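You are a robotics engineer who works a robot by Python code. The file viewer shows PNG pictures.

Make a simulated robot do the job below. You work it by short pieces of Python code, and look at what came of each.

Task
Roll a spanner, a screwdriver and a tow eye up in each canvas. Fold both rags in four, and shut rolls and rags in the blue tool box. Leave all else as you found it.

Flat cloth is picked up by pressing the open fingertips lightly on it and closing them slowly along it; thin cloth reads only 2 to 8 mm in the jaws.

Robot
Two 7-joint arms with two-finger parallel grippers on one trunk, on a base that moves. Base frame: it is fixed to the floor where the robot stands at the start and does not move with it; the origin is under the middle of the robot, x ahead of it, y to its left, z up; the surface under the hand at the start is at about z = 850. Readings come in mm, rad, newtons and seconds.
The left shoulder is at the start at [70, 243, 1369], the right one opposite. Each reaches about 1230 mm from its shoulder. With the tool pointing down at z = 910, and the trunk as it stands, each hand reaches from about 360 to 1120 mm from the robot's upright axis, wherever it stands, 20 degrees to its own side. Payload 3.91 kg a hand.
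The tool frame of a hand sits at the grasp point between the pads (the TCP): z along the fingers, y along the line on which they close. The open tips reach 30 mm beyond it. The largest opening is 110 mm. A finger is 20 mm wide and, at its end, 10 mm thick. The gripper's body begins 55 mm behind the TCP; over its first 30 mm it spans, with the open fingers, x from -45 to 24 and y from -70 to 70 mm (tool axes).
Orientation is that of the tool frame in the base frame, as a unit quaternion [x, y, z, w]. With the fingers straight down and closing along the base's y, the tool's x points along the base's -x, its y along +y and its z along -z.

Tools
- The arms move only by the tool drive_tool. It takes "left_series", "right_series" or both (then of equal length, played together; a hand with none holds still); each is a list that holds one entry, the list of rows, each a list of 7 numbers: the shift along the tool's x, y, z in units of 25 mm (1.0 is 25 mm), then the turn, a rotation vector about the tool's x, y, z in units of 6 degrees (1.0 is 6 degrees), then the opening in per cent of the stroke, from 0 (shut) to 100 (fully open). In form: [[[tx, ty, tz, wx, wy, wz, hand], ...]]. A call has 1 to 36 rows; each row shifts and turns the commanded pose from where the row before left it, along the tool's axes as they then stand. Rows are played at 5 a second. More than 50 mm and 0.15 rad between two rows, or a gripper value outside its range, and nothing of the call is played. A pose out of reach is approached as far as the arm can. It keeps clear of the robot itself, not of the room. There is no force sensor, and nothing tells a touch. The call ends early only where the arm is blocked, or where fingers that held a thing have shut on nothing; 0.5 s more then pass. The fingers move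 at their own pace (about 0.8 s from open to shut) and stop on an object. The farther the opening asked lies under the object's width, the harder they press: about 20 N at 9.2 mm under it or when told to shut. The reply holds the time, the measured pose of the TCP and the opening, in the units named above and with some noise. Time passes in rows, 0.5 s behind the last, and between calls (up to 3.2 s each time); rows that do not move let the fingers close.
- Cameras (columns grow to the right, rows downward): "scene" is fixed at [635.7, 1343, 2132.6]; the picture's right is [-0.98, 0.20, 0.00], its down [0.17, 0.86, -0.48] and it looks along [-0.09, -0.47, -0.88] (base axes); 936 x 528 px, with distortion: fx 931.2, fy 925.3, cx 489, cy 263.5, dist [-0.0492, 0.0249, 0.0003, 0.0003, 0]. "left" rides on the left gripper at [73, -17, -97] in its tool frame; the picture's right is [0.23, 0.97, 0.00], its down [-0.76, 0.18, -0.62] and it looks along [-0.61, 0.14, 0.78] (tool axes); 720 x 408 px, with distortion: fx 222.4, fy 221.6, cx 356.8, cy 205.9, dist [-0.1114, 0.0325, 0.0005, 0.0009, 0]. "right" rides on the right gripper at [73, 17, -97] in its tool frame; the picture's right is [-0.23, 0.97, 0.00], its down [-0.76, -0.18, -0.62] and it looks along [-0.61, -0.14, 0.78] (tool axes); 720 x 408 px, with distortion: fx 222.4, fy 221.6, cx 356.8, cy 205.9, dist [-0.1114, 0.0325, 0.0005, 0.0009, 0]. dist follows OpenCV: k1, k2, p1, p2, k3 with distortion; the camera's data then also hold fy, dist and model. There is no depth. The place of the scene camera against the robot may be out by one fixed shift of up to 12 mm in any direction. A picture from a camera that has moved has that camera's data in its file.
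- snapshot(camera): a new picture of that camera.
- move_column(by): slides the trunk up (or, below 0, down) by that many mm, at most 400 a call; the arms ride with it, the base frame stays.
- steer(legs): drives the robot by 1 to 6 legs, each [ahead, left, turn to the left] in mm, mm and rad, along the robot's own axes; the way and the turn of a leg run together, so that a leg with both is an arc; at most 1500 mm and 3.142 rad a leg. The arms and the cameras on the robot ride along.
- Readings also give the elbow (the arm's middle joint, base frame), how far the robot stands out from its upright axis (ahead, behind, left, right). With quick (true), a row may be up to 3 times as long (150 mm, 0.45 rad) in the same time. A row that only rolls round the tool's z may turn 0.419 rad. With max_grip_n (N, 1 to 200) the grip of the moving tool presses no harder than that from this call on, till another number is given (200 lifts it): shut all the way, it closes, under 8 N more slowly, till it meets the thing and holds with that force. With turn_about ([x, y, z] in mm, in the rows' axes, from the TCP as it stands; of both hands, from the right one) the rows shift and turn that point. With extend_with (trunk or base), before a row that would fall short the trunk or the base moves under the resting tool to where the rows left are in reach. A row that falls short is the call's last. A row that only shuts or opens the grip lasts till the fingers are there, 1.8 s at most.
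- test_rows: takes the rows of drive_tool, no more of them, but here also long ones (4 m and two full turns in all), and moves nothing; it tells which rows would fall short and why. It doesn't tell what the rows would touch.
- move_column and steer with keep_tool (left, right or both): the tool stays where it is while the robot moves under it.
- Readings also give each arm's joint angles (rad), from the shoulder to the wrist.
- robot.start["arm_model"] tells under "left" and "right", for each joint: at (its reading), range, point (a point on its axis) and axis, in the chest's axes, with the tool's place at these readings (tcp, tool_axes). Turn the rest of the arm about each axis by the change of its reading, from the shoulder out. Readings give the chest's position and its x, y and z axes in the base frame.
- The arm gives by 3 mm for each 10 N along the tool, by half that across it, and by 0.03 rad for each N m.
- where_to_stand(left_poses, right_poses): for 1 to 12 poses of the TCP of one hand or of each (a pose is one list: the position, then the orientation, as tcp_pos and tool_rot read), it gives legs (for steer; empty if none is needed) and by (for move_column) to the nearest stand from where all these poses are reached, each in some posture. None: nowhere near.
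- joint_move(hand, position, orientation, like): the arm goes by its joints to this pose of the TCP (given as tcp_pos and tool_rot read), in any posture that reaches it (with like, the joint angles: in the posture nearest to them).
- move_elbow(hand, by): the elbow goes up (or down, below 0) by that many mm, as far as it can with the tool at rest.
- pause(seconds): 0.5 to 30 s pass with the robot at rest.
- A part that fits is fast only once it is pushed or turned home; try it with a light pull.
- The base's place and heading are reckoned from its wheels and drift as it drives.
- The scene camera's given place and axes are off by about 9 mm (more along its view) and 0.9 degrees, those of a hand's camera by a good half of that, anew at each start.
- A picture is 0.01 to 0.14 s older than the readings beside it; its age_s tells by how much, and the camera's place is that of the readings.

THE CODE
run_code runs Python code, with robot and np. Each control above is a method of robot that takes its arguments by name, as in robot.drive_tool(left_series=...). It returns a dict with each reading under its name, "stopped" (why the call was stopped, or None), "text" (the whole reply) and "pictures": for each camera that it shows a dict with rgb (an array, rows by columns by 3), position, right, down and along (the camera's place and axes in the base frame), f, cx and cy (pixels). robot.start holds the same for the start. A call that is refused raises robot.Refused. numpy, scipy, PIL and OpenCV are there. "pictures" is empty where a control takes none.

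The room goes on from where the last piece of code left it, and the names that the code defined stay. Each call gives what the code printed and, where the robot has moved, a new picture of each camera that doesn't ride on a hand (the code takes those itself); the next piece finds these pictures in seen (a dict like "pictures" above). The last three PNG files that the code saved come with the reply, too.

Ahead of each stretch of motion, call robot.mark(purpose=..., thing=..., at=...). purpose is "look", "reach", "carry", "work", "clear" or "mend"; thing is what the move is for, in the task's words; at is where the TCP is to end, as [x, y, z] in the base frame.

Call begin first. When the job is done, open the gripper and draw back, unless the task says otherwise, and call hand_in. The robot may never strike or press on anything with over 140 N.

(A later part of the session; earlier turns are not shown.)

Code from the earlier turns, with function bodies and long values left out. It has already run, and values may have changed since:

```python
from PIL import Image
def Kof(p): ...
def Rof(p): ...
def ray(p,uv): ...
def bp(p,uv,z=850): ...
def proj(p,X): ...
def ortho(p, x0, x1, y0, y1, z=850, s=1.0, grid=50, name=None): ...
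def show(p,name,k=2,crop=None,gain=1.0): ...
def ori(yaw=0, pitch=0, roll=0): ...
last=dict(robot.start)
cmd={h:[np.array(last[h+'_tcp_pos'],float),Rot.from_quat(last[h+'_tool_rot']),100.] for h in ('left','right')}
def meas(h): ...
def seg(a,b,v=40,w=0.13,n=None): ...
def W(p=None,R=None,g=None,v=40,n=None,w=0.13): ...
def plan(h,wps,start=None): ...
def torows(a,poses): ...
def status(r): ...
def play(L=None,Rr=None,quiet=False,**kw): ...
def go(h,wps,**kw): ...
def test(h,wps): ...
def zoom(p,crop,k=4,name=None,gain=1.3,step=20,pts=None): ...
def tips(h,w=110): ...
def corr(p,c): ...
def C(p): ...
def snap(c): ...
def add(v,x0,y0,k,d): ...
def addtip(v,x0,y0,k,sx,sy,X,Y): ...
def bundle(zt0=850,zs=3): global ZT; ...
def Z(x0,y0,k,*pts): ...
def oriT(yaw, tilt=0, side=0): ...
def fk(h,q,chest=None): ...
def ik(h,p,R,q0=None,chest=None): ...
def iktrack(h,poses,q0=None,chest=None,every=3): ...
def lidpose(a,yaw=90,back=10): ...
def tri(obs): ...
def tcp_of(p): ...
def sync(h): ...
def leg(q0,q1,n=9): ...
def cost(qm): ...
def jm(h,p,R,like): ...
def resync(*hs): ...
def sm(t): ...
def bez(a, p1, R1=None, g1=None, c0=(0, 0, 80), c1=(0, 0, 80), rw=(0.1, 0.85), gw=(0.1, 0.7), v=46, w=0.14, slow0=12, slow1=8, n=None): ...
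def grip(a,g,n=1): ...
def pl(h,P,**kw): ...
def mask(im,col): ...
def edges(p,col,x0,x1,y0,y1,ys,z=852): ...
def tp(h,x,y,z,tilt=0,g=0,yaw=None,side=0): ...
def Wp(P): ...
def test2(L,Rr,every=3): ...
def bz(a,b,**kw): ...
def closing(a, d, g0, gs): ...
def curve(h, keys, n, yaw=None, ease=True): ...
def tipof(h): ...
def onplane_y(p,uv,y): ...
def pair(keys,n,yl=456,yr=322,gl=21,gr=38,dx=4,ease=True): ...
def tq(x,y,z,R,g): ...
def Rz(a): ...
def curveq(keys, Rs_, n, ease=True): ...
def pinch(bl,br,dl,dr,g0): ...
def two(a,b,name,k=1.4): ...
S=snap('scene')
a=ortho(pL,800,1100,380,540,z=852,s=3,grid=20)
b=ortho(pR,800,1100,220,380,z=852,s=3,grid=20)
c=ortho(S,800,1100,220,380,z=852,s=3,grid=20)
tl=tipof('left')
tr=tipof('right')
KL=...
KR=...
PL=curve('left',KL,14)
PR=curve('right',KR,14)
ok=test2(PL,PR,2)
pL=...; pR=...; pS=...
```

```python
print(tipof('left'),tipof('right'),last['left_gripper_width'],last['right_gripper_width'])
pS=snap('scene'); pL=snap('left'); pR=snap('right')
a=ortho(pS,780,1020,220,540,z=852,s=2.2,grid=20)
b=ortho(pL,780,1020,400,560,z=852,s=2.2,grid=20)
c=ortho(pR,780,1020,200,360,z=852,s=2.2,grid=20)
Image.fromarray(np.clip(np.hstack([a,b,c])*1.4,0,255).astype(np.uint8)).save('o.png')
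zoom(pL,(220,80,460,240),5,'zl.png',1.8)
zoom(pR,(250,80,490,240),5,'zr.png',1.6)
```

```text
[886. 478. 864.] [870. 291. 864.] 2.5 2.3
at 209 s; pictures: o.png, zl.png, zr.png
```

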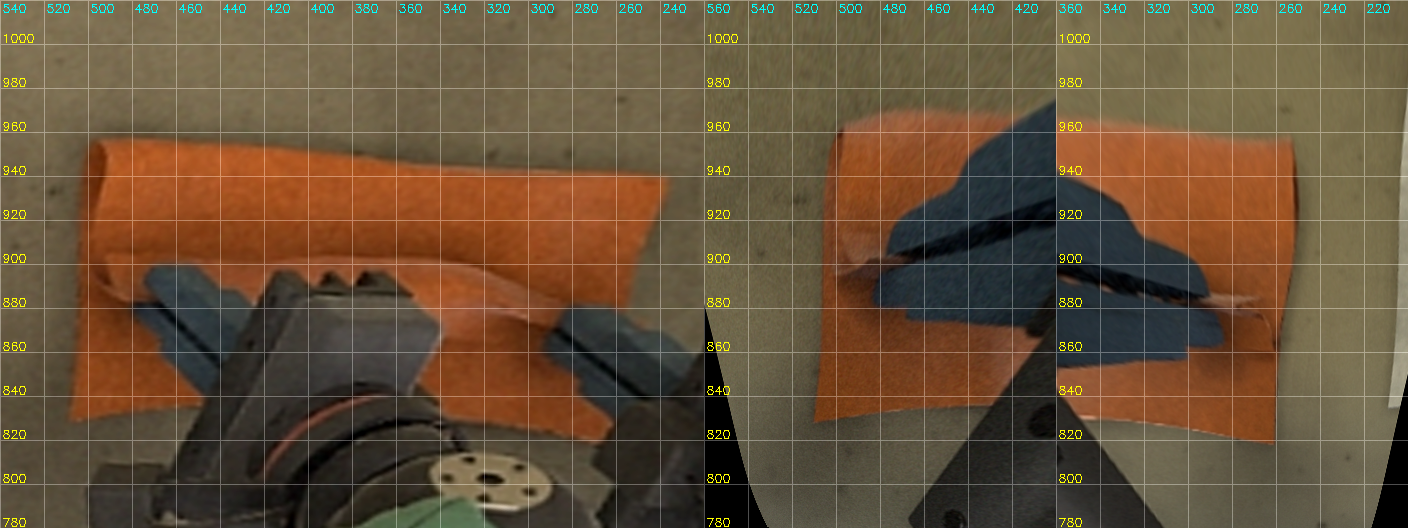

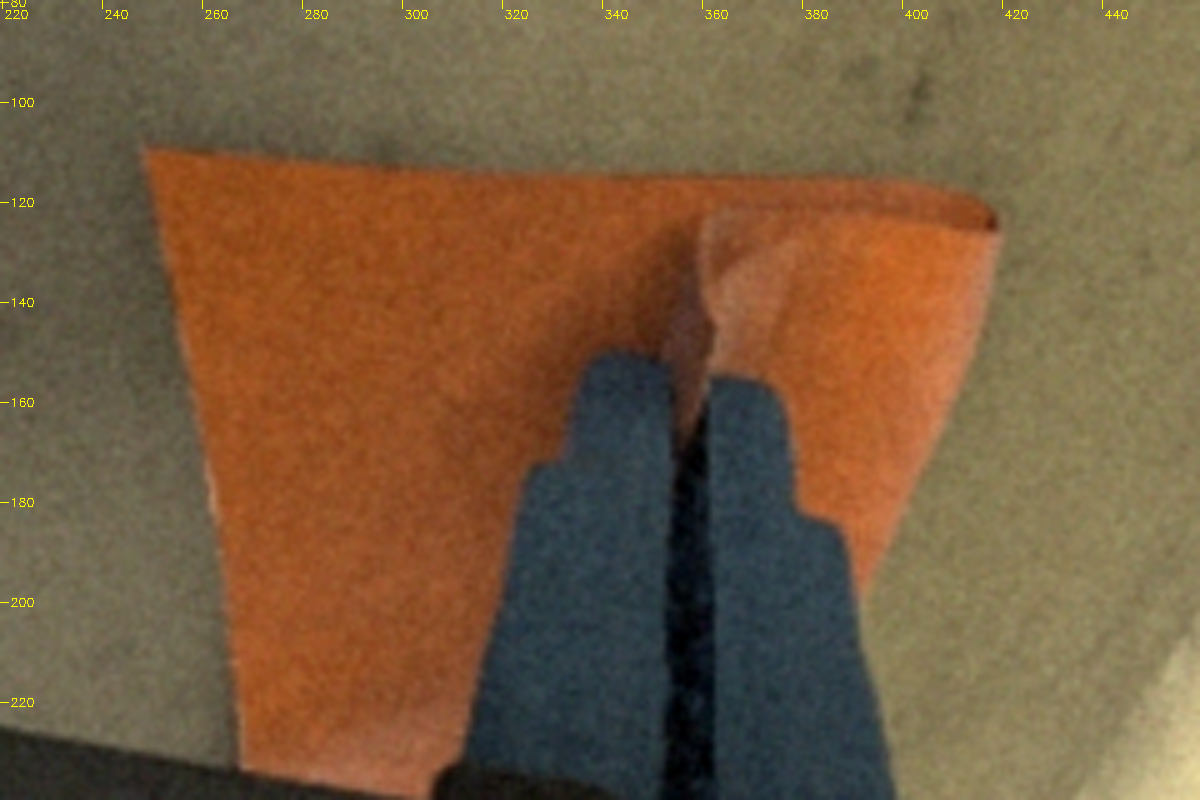

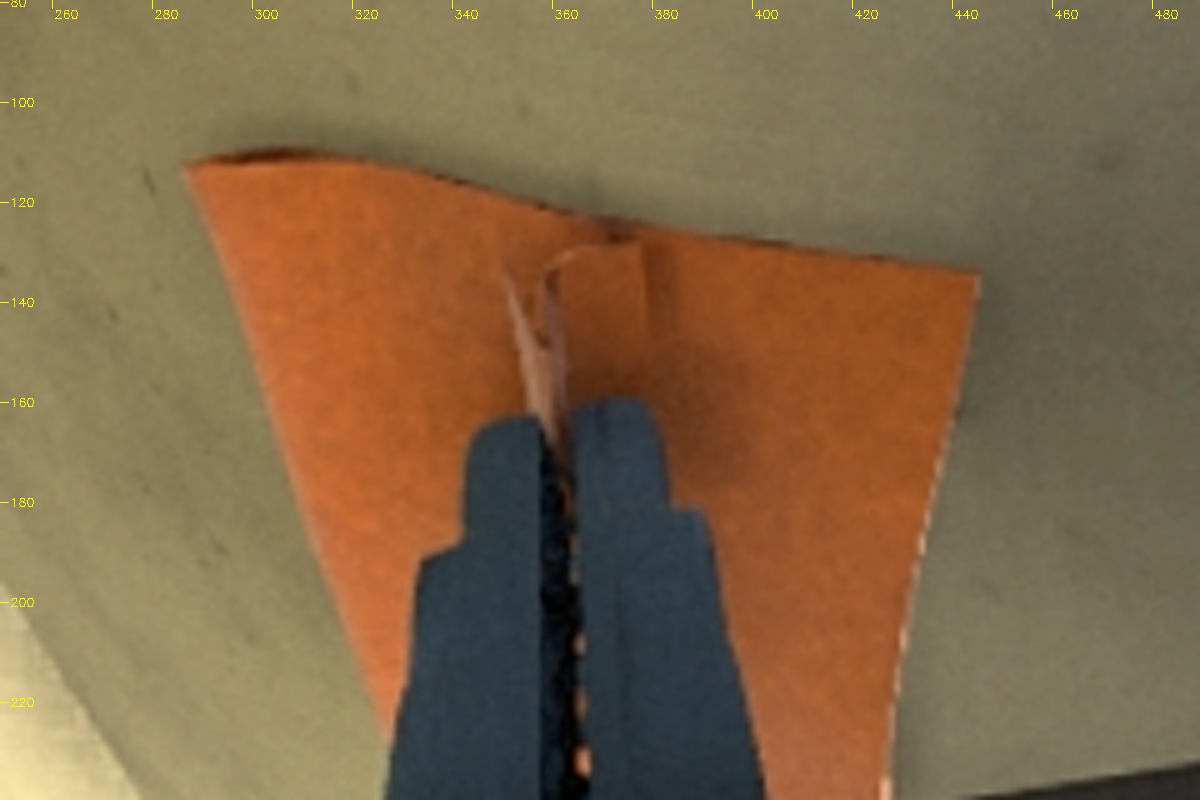

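```python
PL=seg(cmd['left'],tp('left',876,480,862,40,0),n=2); PR=seg(cmd['right'],tp('right',860,291,862,40,0),n=2)
robot.mark(purpose='work',thing='orange rag (first fold)',at=[float(v) for v in PR[-1][0]])
r=play(PL,PR)
pS=snap('scene'); pL=snap('left'); pR=snap('right')
a=ortho(pS,780,1020,220,540,z=852,s=2.2,grid=20)
b=ortho(pL,780,1020,400,560,z=852,s=2.2,grid=20)
c=ortho(pR,780,1020,200,360,z=852,s=2.2,grid=20)
Image.fromarray(np.clip(np.hstack([a,b,c])*1.4,0,255).astype(np.uint8)).save('o.png')
```

```text
t=209.5 stopped=None
 left: [856.8 479.1 886. ] err [ 0.1 -0.9  1. ] 0.3deg w=2.5 q=[1.011, 1.004, -1.571, 2.009, 0.353, -1.031, -0.188] el=[471.0, 878.0, 1197.0]
 right: [839.9 290.5 885.8] err [-0.8 -0.5  0.8] 0.4deg w=2.3 q=[1.286, 0.33, -1.904, 1.84, 0.456, -1.353, 0.253] el=[699.0, -184.0, 1209.0]
at 209 s; pictures: scene, o.png
```

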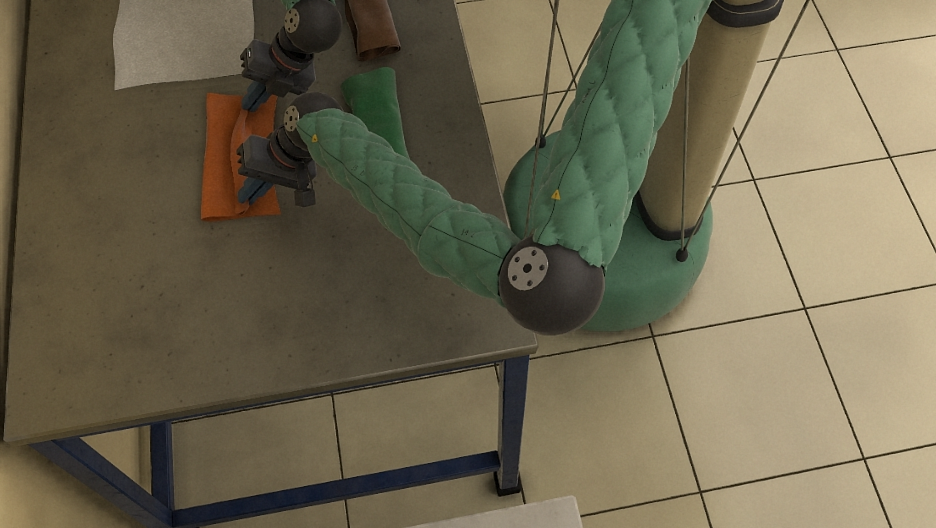

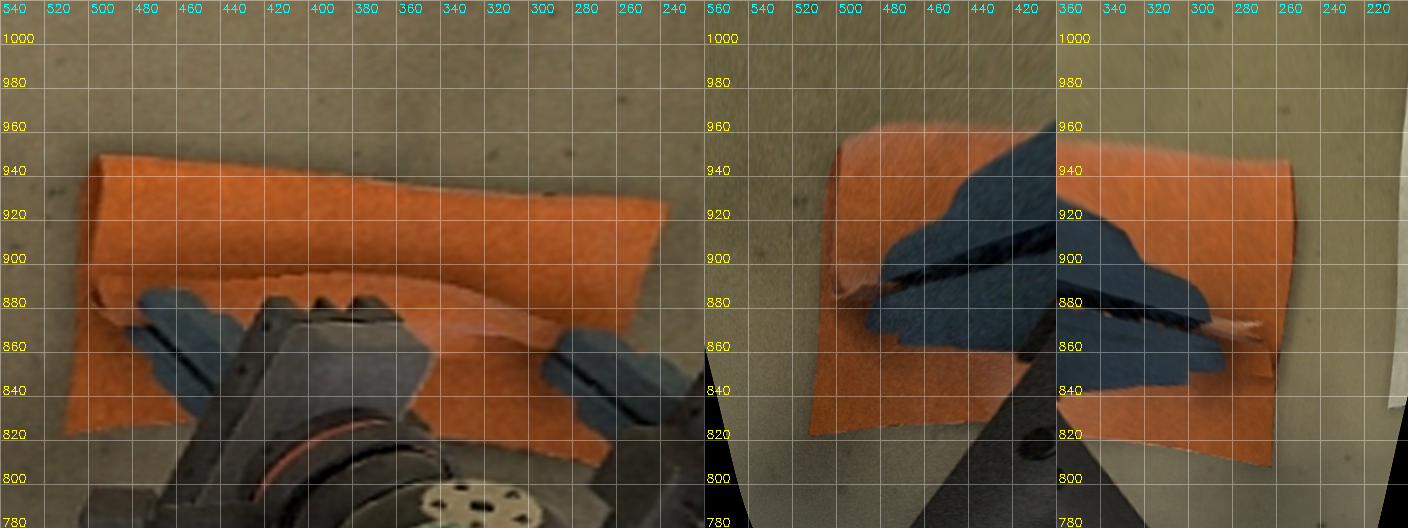

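```python
PL=[tp('left',875,480,872,43,0),tp('left',871,481,877,46,0),tp('left',863,481,878,48,0)]
PR=[tp('right',859,291,872,43,0),tp('right',855,292,877,46,0),tp('right',847,292,878,48,0)]
if test2(PL,PR,1):
    robot.mark(purpose='work',thing='orange rag (first fold)',at=[float(v) for v in PR[-1][0]])
    r=play(PL,PR)
    pS=snap('scene'); pL=snap('left'); pR=snap('right')
    a=ortho(pS,780,1020,220,540,z=852,s=2.2,grid=20)
    b=ortho(pL,780,1020,400,560,z=852,s=2.2,grid=20)
    c=ortho(pR,780,1020,200,360,z=852,s=2.2,grid=20)
    Image.fromarray(np.clip(np.hstack([a,b,c])*1.4,0,255).astype(np.uint8)).save('o.png')
    zoom(pL,(220,80,460,240),5,'zl.png',1.8)
    zoom(pR,(250,80,490,240),5,'zr.png',1.6)
```

```text
every row is in reach
t=210.6 stopped=None
 left: [840.7 479.7 898.7] err [-0.  -1.3  0.6] 0.2deg w=2.5 q=[0.969, 1.033, -1.567, 2.07, 0.145, -1.038, -0.08] el=[453.0, 888.0, 1193.0]
 right: [823.9 291.3 898.2] err [-0.8 -0.7  0.1] 0.1deg w=2.3 q=[1.288, 0.318, -1.944, 1.892, 0.304, -1.443, 0.335] el=[700.0, -179.0, 1209.0]
at 211 s; pictures: scene, o.png, zl.png, zr.png
```

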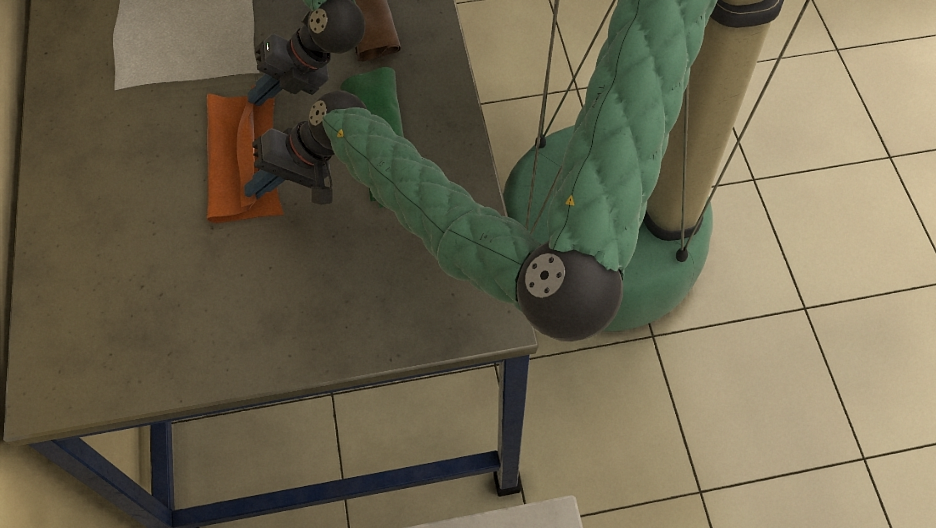

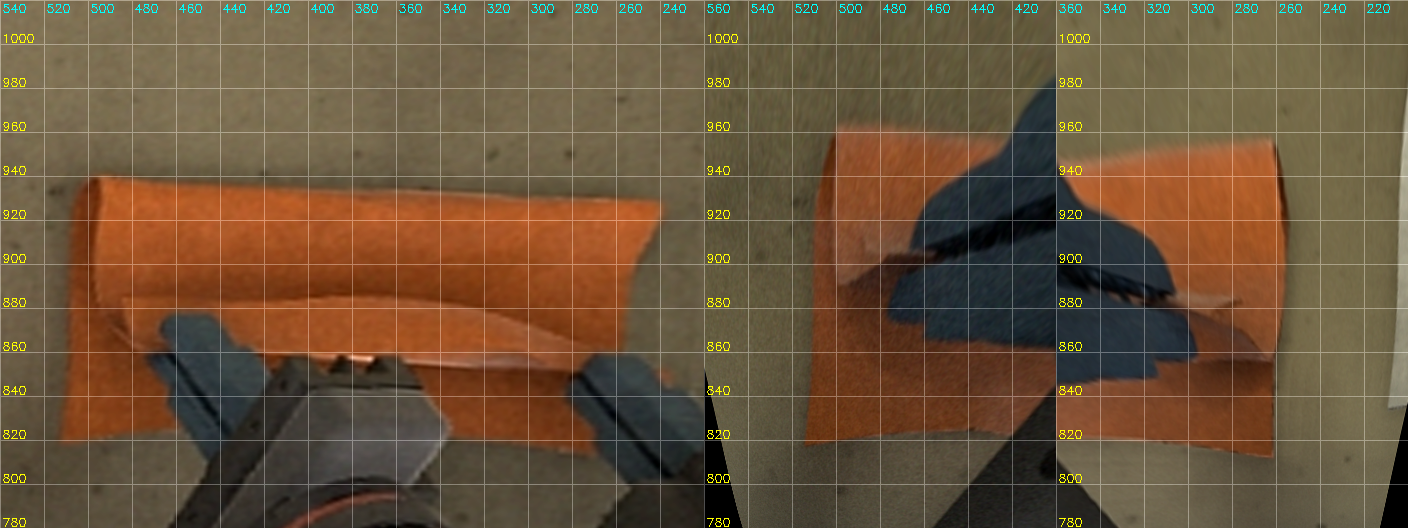

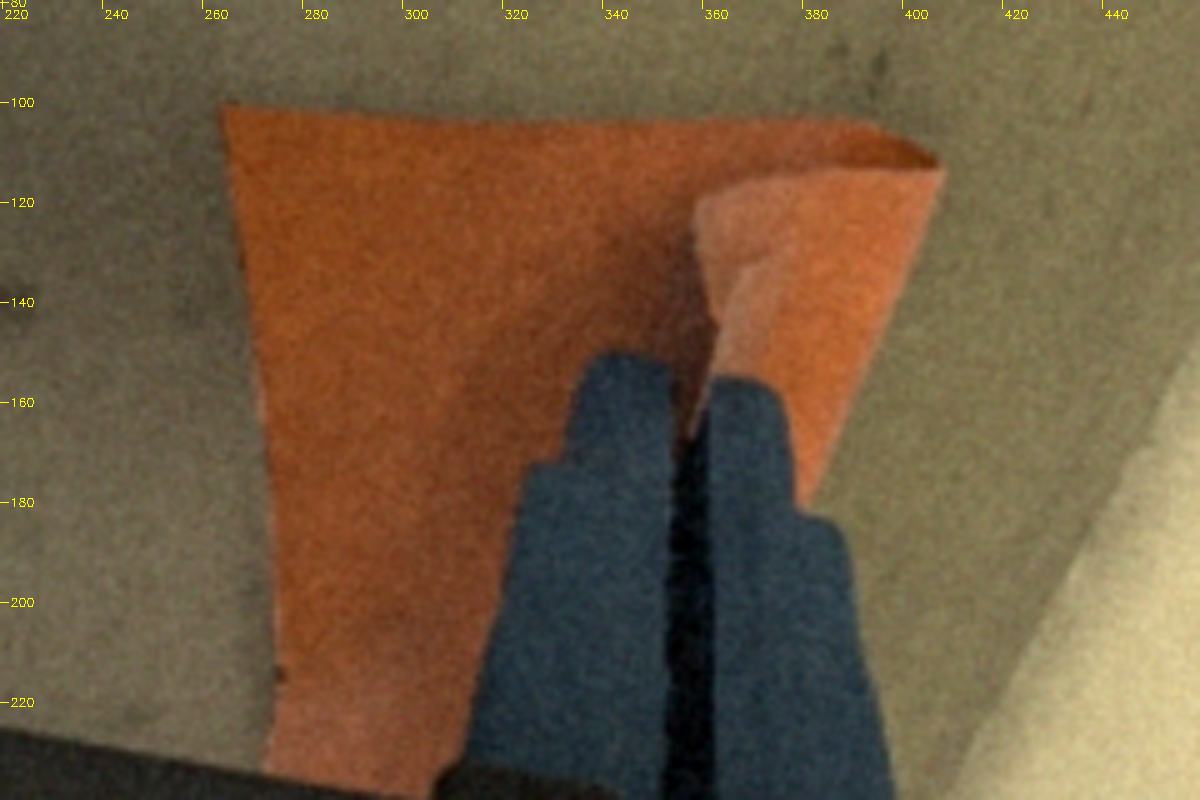

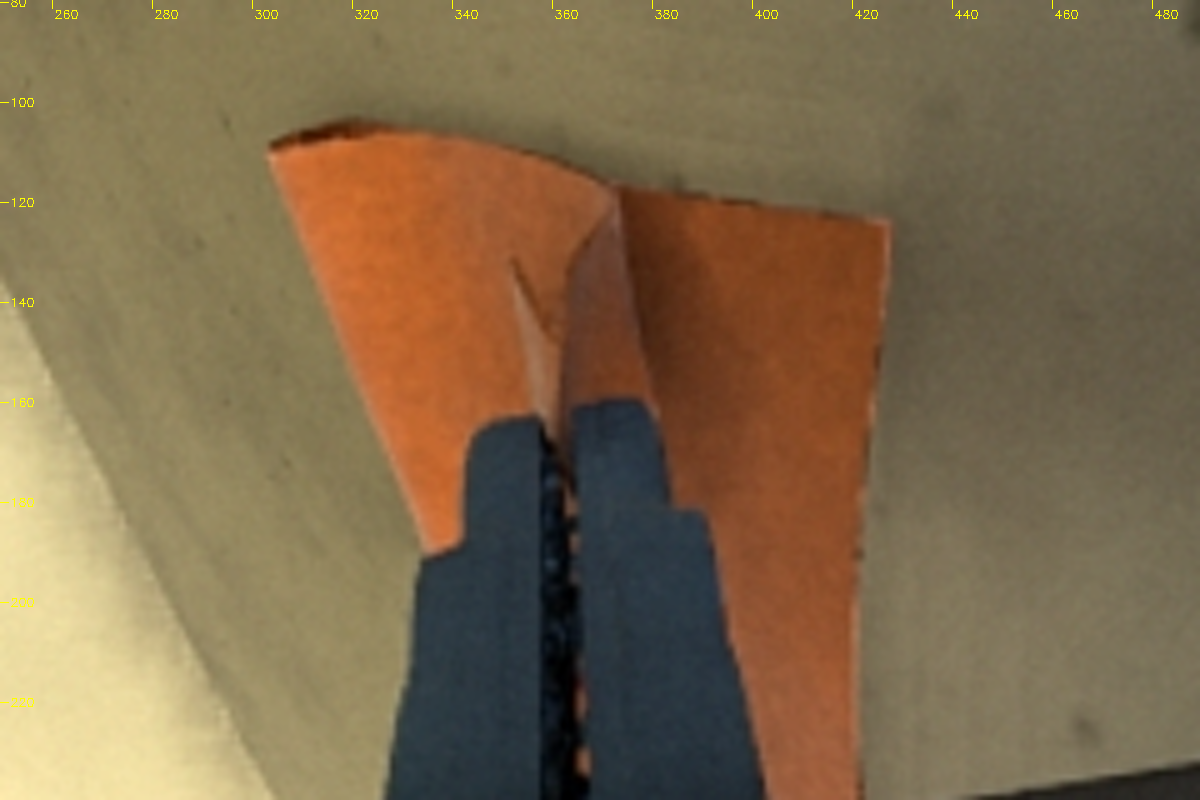

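```python
def rel(h,y,x0):
    P=[tp(h,x0,y,876,48,14),tp(h,x0,y,876,48,28),tp(h,x0,y,876,48,32)]
    P+=curve(h,[(x0,y,876,48,32),(x0-22,y,886,46,34),(x0-44,y,910,36,40),(x0-50,y,940,24,44)],7)
    return P
PL=rel('left',481,863); PR=rel('right',292,847)
if test2(PL,PR,2):
    robot.mark(purpose='clear',thing='orange rag',at=[float(v) for v in PL[-1][0]])
    r=play(PL,PR)
    pS=snap('scene'); pL=snap('left'); pR=snap('right')
    a=ortho(pS,780,1020,220,540,z=852,s=2.2,grid=20)
    b=ortho(pL,780,1020,400,560,z=852,s=2.2,grid=20)
    c=ortho(pR,780,1020,200,360,z=852,s=2.2,grid=20)
    Image.fromarray(np.clip(np.hstack([a,b,c])*1.4,0,255).astype(np.uint8)).save('o.png')
    two(pL,pR,'h.png',1.6)
```

```text
every row is in reach
t=213.7 stopped=None
 left: [800.8 480.2 968.2] err [ 0.  -0.8  0.8] 0.3deg w=44.3 q=[1.155, 1.072, -1.557, 2.152, 0.805, -1.22, -0.358] el=[465.0, 900.0, 1252.0]
 right: [783.8 291.6 968.4] err [-1.  -0.4  1. ] 0.2deg w=44.5 q=[1.347, 0.367, -1.777, 1.974, 0.836, -1.443, 0.152] el=[704.0, -202.0, 1247.0]
at 214 s; pictures: scene, o.png, h.png
```

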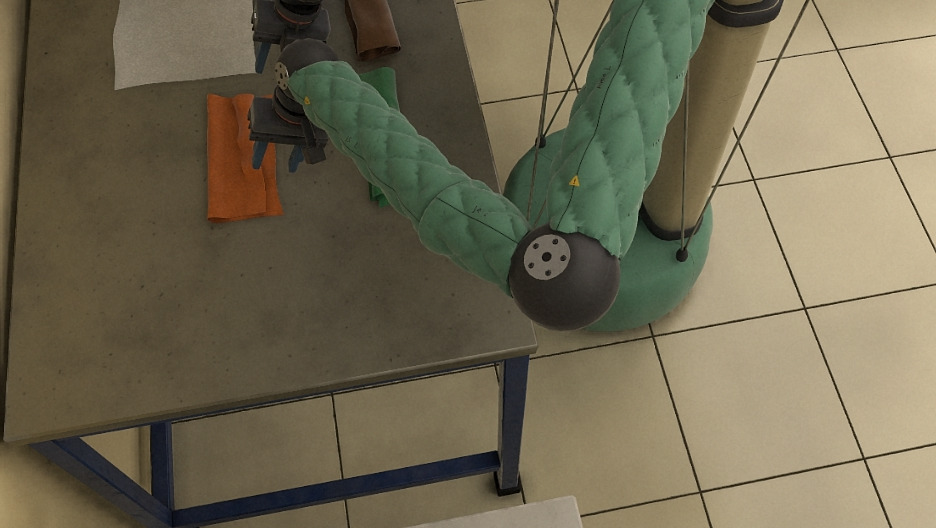

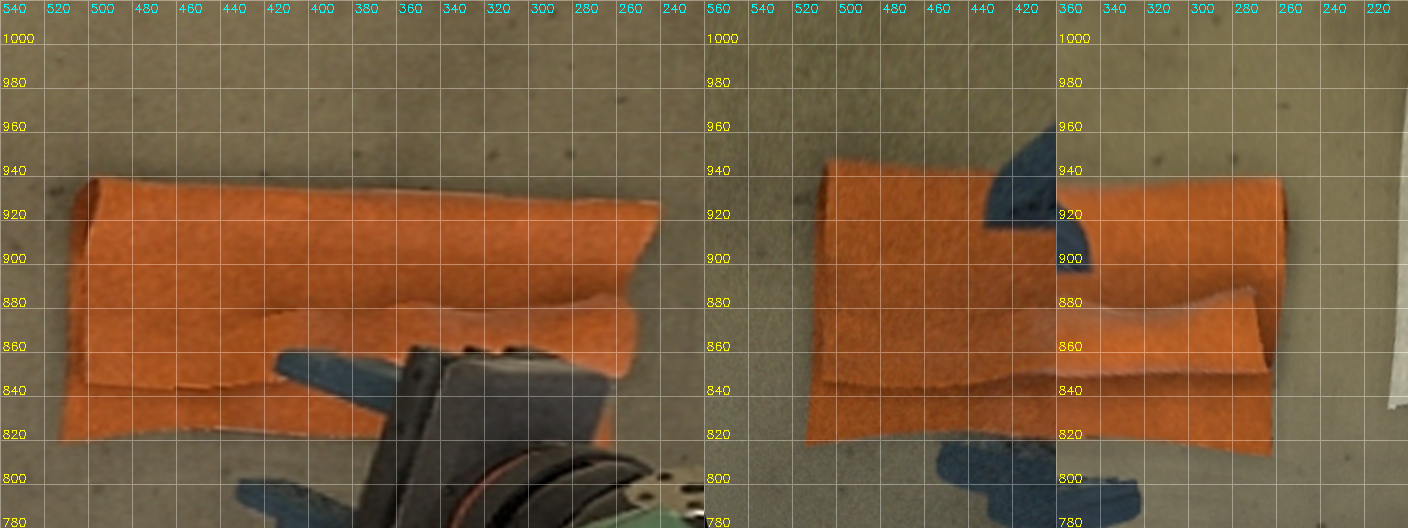

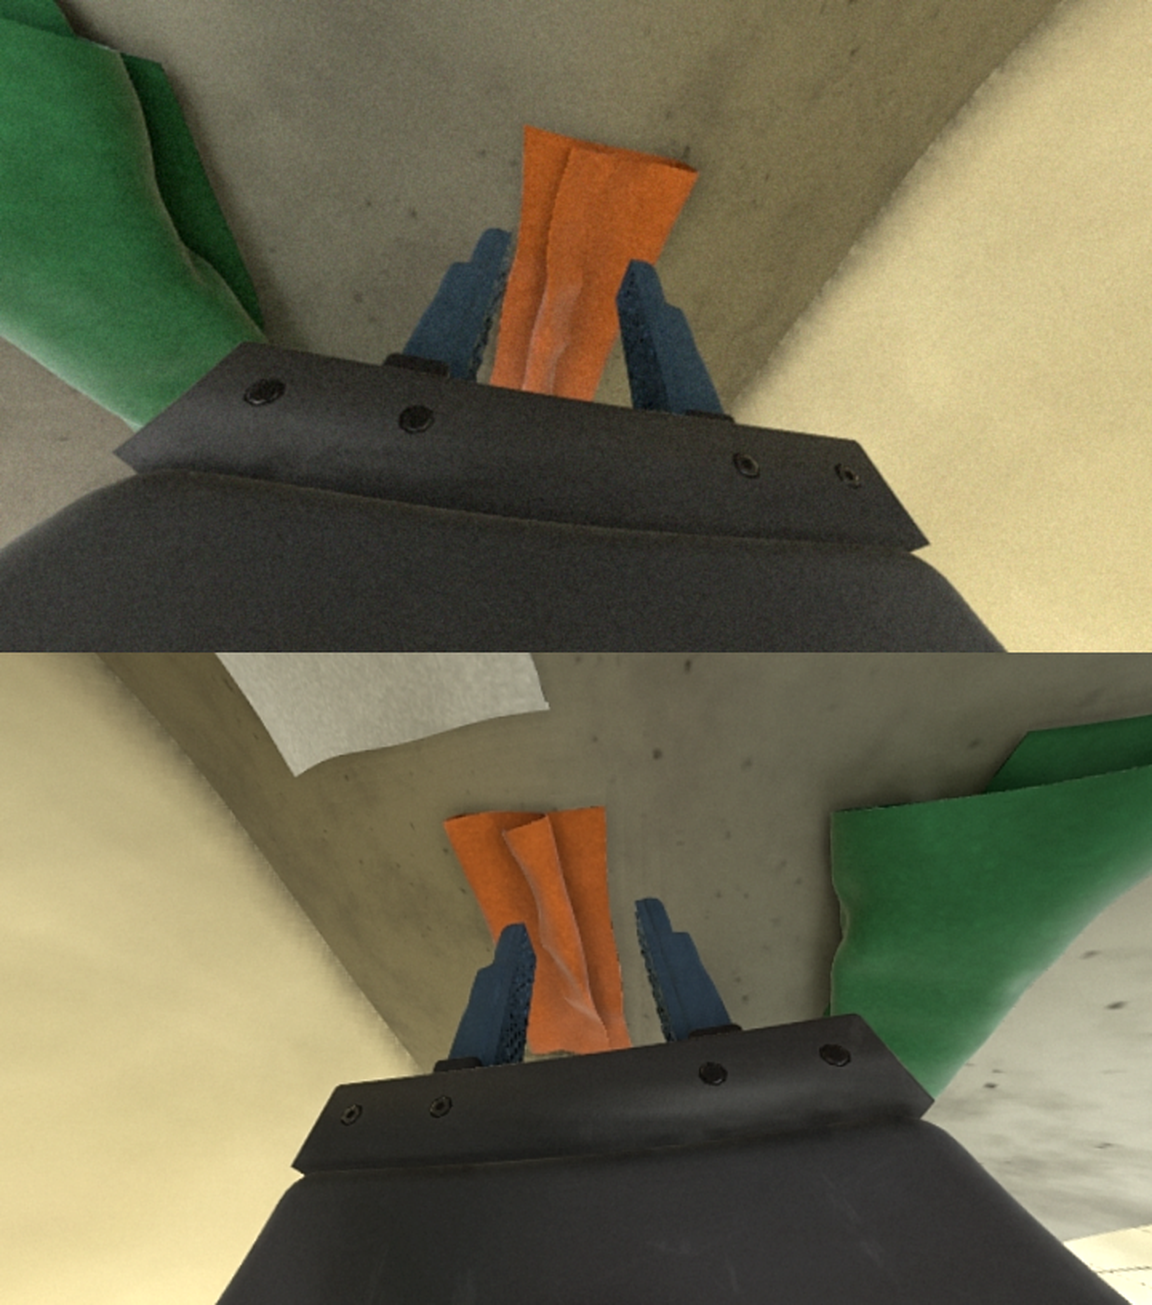

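```python
def avg(cam,n=4):
    ps=[snap(cam) for _ in range(n)]; p=dict(ps[-1]); p['rgb']=np.mean([q['rgb'].astype(float) for q in ps],axis=0).round().astype(np.uint8); return p
pS=avg('scene'); pL=avg('left'); pR=avg('right')
zoom(pL,(280,60,460,260),6,'zl.png',1.9)
zoom(pR,(260,80,420,260),6,'zr.png',1.7)
zoom(pS,(190,80,310,235),7,'zs.png',1.7)
```

```text
at 214 s; pictures: zl.png, zr.png, zs.png
```

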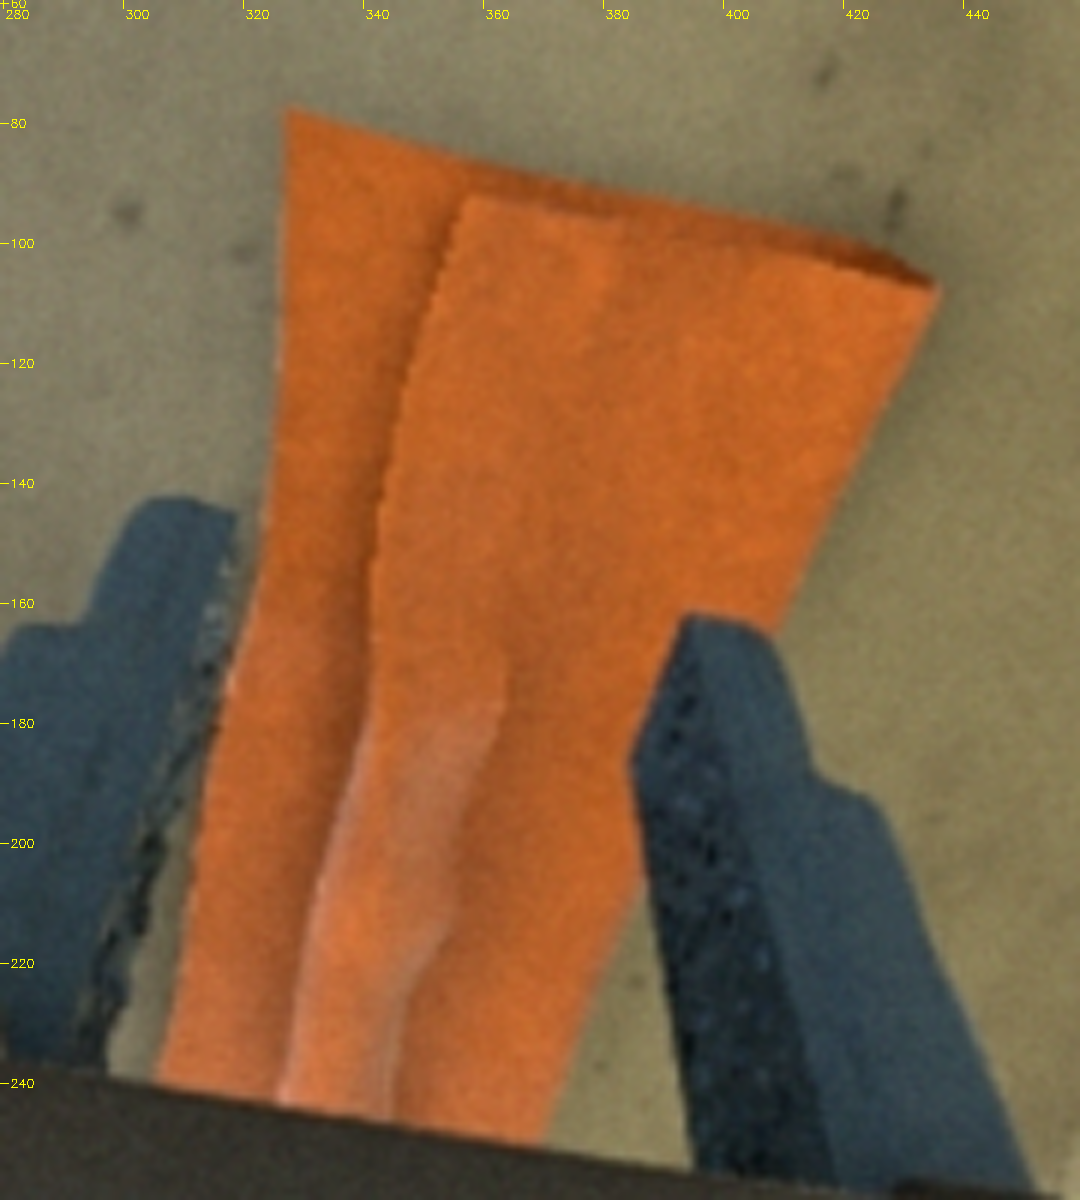

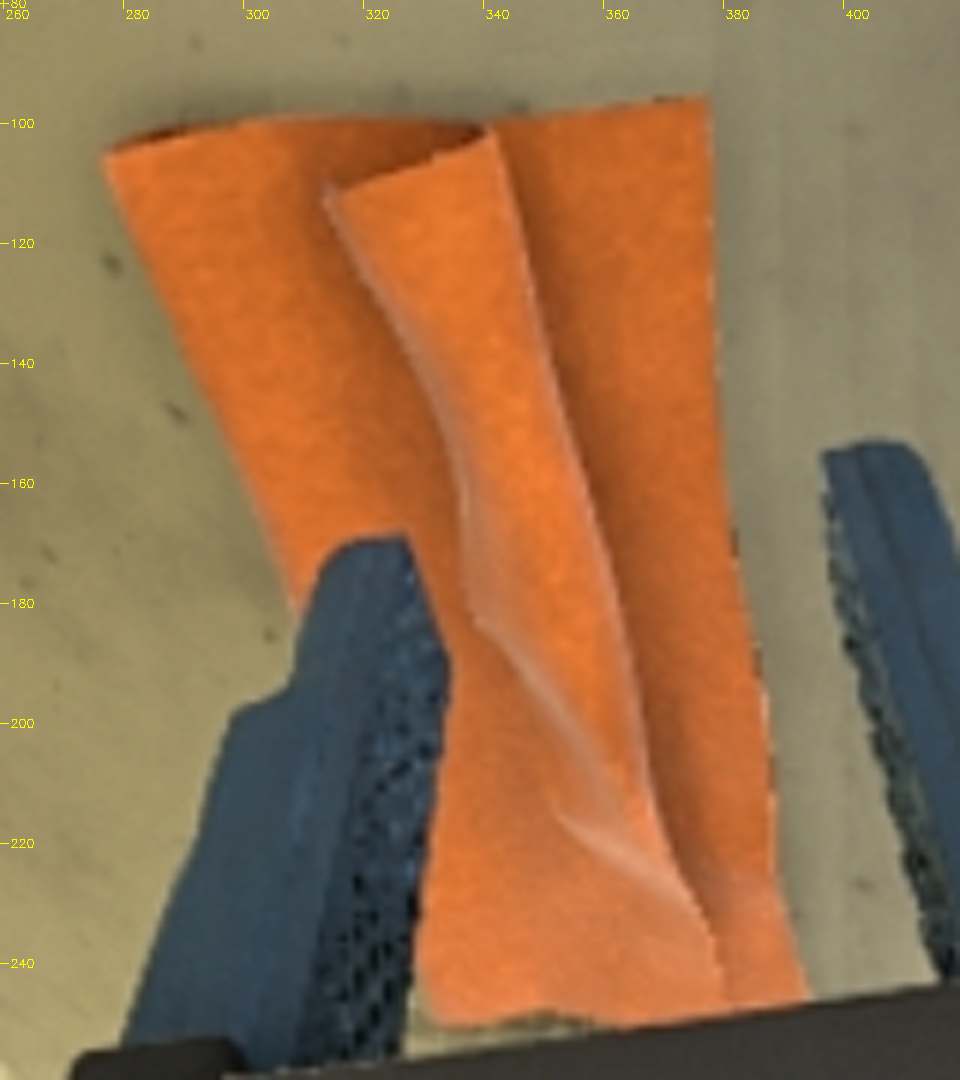

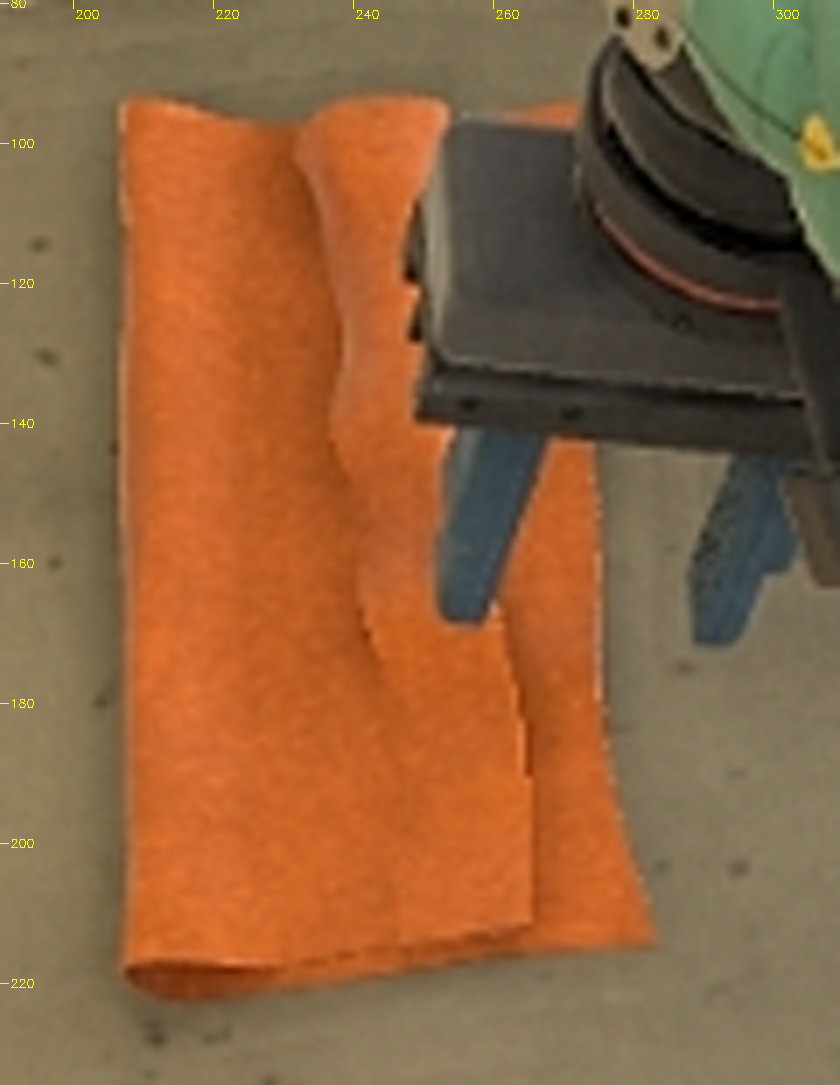

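```python
pS=avg('scene',16); pL=avg('left',16); pR=avg('right',16)
def enh(p,crop,k,name,lo=None,hi=None):
    im=p['rgb'][crop[1]:crop[3],crop[0]:crop[2]].astype(float)
    g=im.sum(2)
    m=(im[...,0]>1.5*im[...,2])&(im[...,0]>1.35*im[...,1])
    lo=np.percentile(g[m],2) if lo is None else lo; hi=np.percentile(g[m],99) if hi is None else hi
    o=np.clip((g-lo)/(hi-lo),0,1)*255
    Image.fromarray(o.astype(np.uint8)).resize((int(o.shape[1]*k),int(o.shape[0]*k)),Image.BICUBIC).save(name)
enh(pL,(280,60,460,260),6,'zl.png')
enh(pR,(260,80,420,260),6,'zr.png')
enh(pS,(190,80,310,235),7,'zs.png')
print('hem corner R',tri([(pR,(313.5,109.5)),(pS,(232,99))]))
print('upper corner L',tri([(pL,(357,92)),(pS,(265.5,211.5))]))
print('lower corner L',tri([(pL,(327,77)),(pS,(283,214))]))
print('fold L top',tri([(pL,(436,107)),(pS,(207,218))]))
print('fold R top',tri([(pR,(276.5,105)),(pS,(207,94))]))
```

```text
hem corner R (array([883.6, 265.9, 858.7]), [array([-0.7, -0.1]), array([0.4, 0.2])])
upper corner L (array([844.1, 507.1, 859.5]), [array([0.6, 0.7]), array([0.4, 0.3])])
lower corner L (array([817.1, 514.4, 855.1]), [array([1.3, 0.8]), array([0.7, 0.2])])
fold L top (array([935.5, 505.9, 864.7]), [array([0.6, 1.5]), array([0.6, 0.9])])
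fold R top (array([923.8, 253.5, 866.9]), [array([-0.8, -0.2]), array([0.4, 0.3])])
at 214 s; pictures: zl.png, zr.png, zs.png
```

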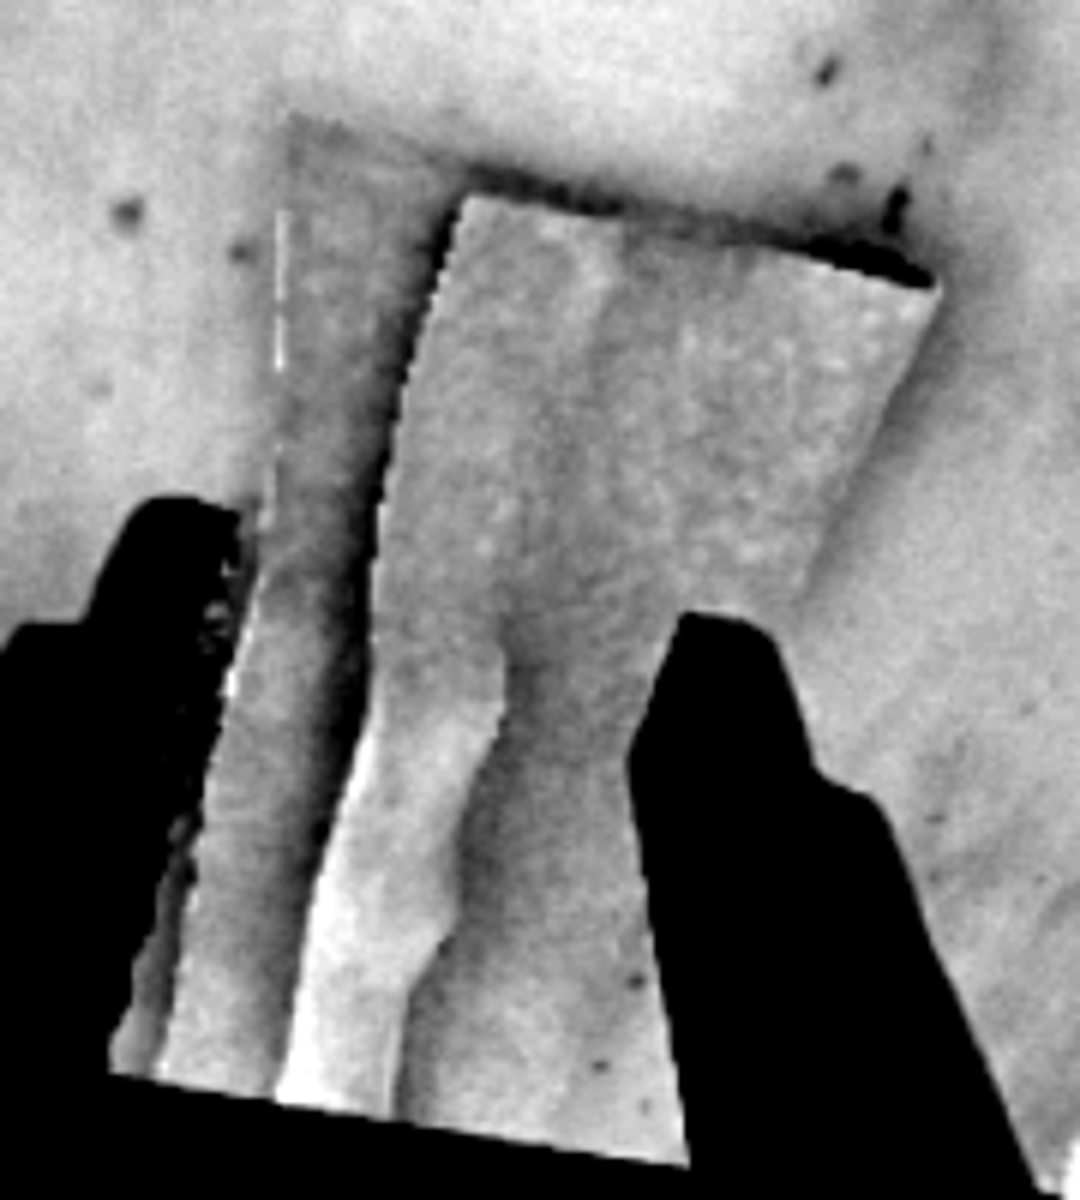

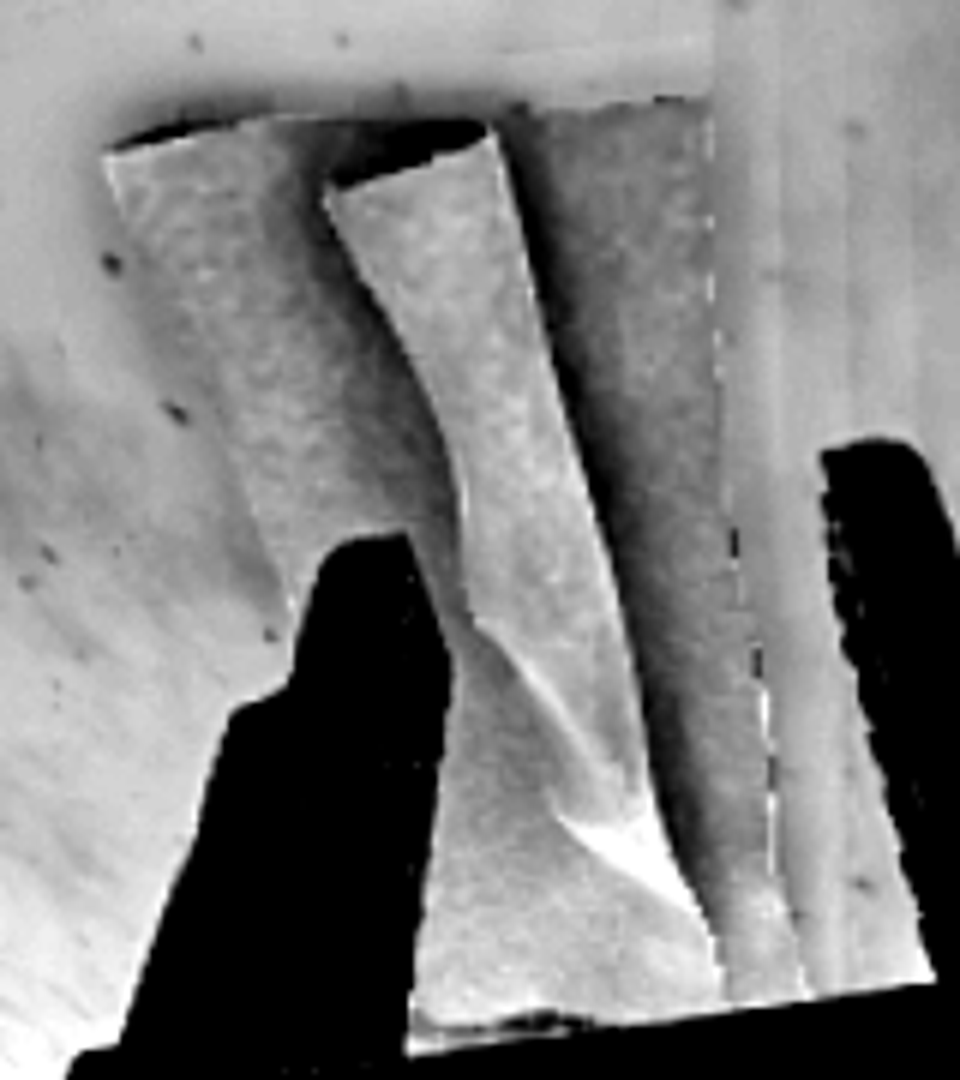

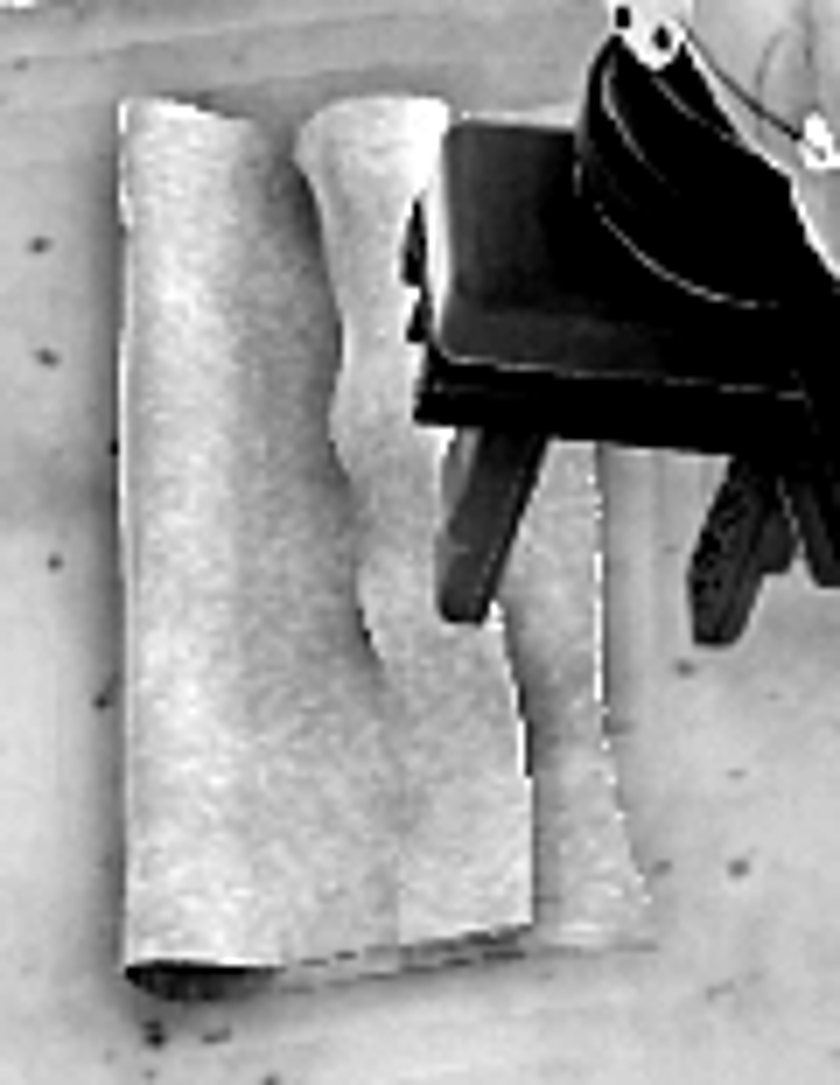

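```python
t=-2.5
b=tp('right',898,330,851.2,t,0)
P=bz(cmd['right'],tp('right',898,330,858,t,0),c0=(40,15,5),c1=(0,0,45),rw=(0.0,0.7),gw=(0,0.5),slow1=6)
P+=seg(P[-1],b,n=2)+[b]
d=b[1].apply([0,1,0]); print(d)
# pinning finger (+x side) stays put while the other strokes toward -x
u=d if d[0]<0 else -d
for g in [6,12,18,25,32,40,48,56,64,72,80,84]:
    P.append([b[0]+u*g/2,b[1],g/1.1])
print(len(P),P[-1][0])
r=robot.test_rows(right_series=[torows(cmd['right'],P)]); print(r['text'])
if 'every row' in r['text']:
    robot.mark(purpose='mend',thing='orange rag (turned-back hem)',at=[float(v) for v in P[-1][0]])
    r=pl('right',P)
    pS=avg('scene'); pL=avg('left'); pR=avg('right')
    zoom(pL,(260,60,460,260),5,'zl.png',1.9)
    zoom(pR,(200,60,520,260),4,'zr.png',1.7)
    zoom(pS,(180,70,310,235),6,'zs.png',1.7)
```

```text
[-1.  0.  0.]
22 [857.3 330.  883. ]
every row is in reach
t=218.6 stopped=None
 left: [801.  480.1 968.4] err [ 0.2 -0.9  1. ] 0.2deg w=44.3 q=[1.155, 1.072, -1.555, 2.154, 0.803, -1.222, -0.358] el=[465.0, 899.0, 1251.0]
 right: [856.7 328.9 884.2] err [-0.6 -1.1  1.2] 0.3deg w=81.7 q=[1.253, 0.246, -1.698, 1.527, 1.295, -1.365, -0.243] el=[706.1, -138.0, 1197.0]
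at 219 s; pictures: scene, zl.png, zr.png, zs.png
```

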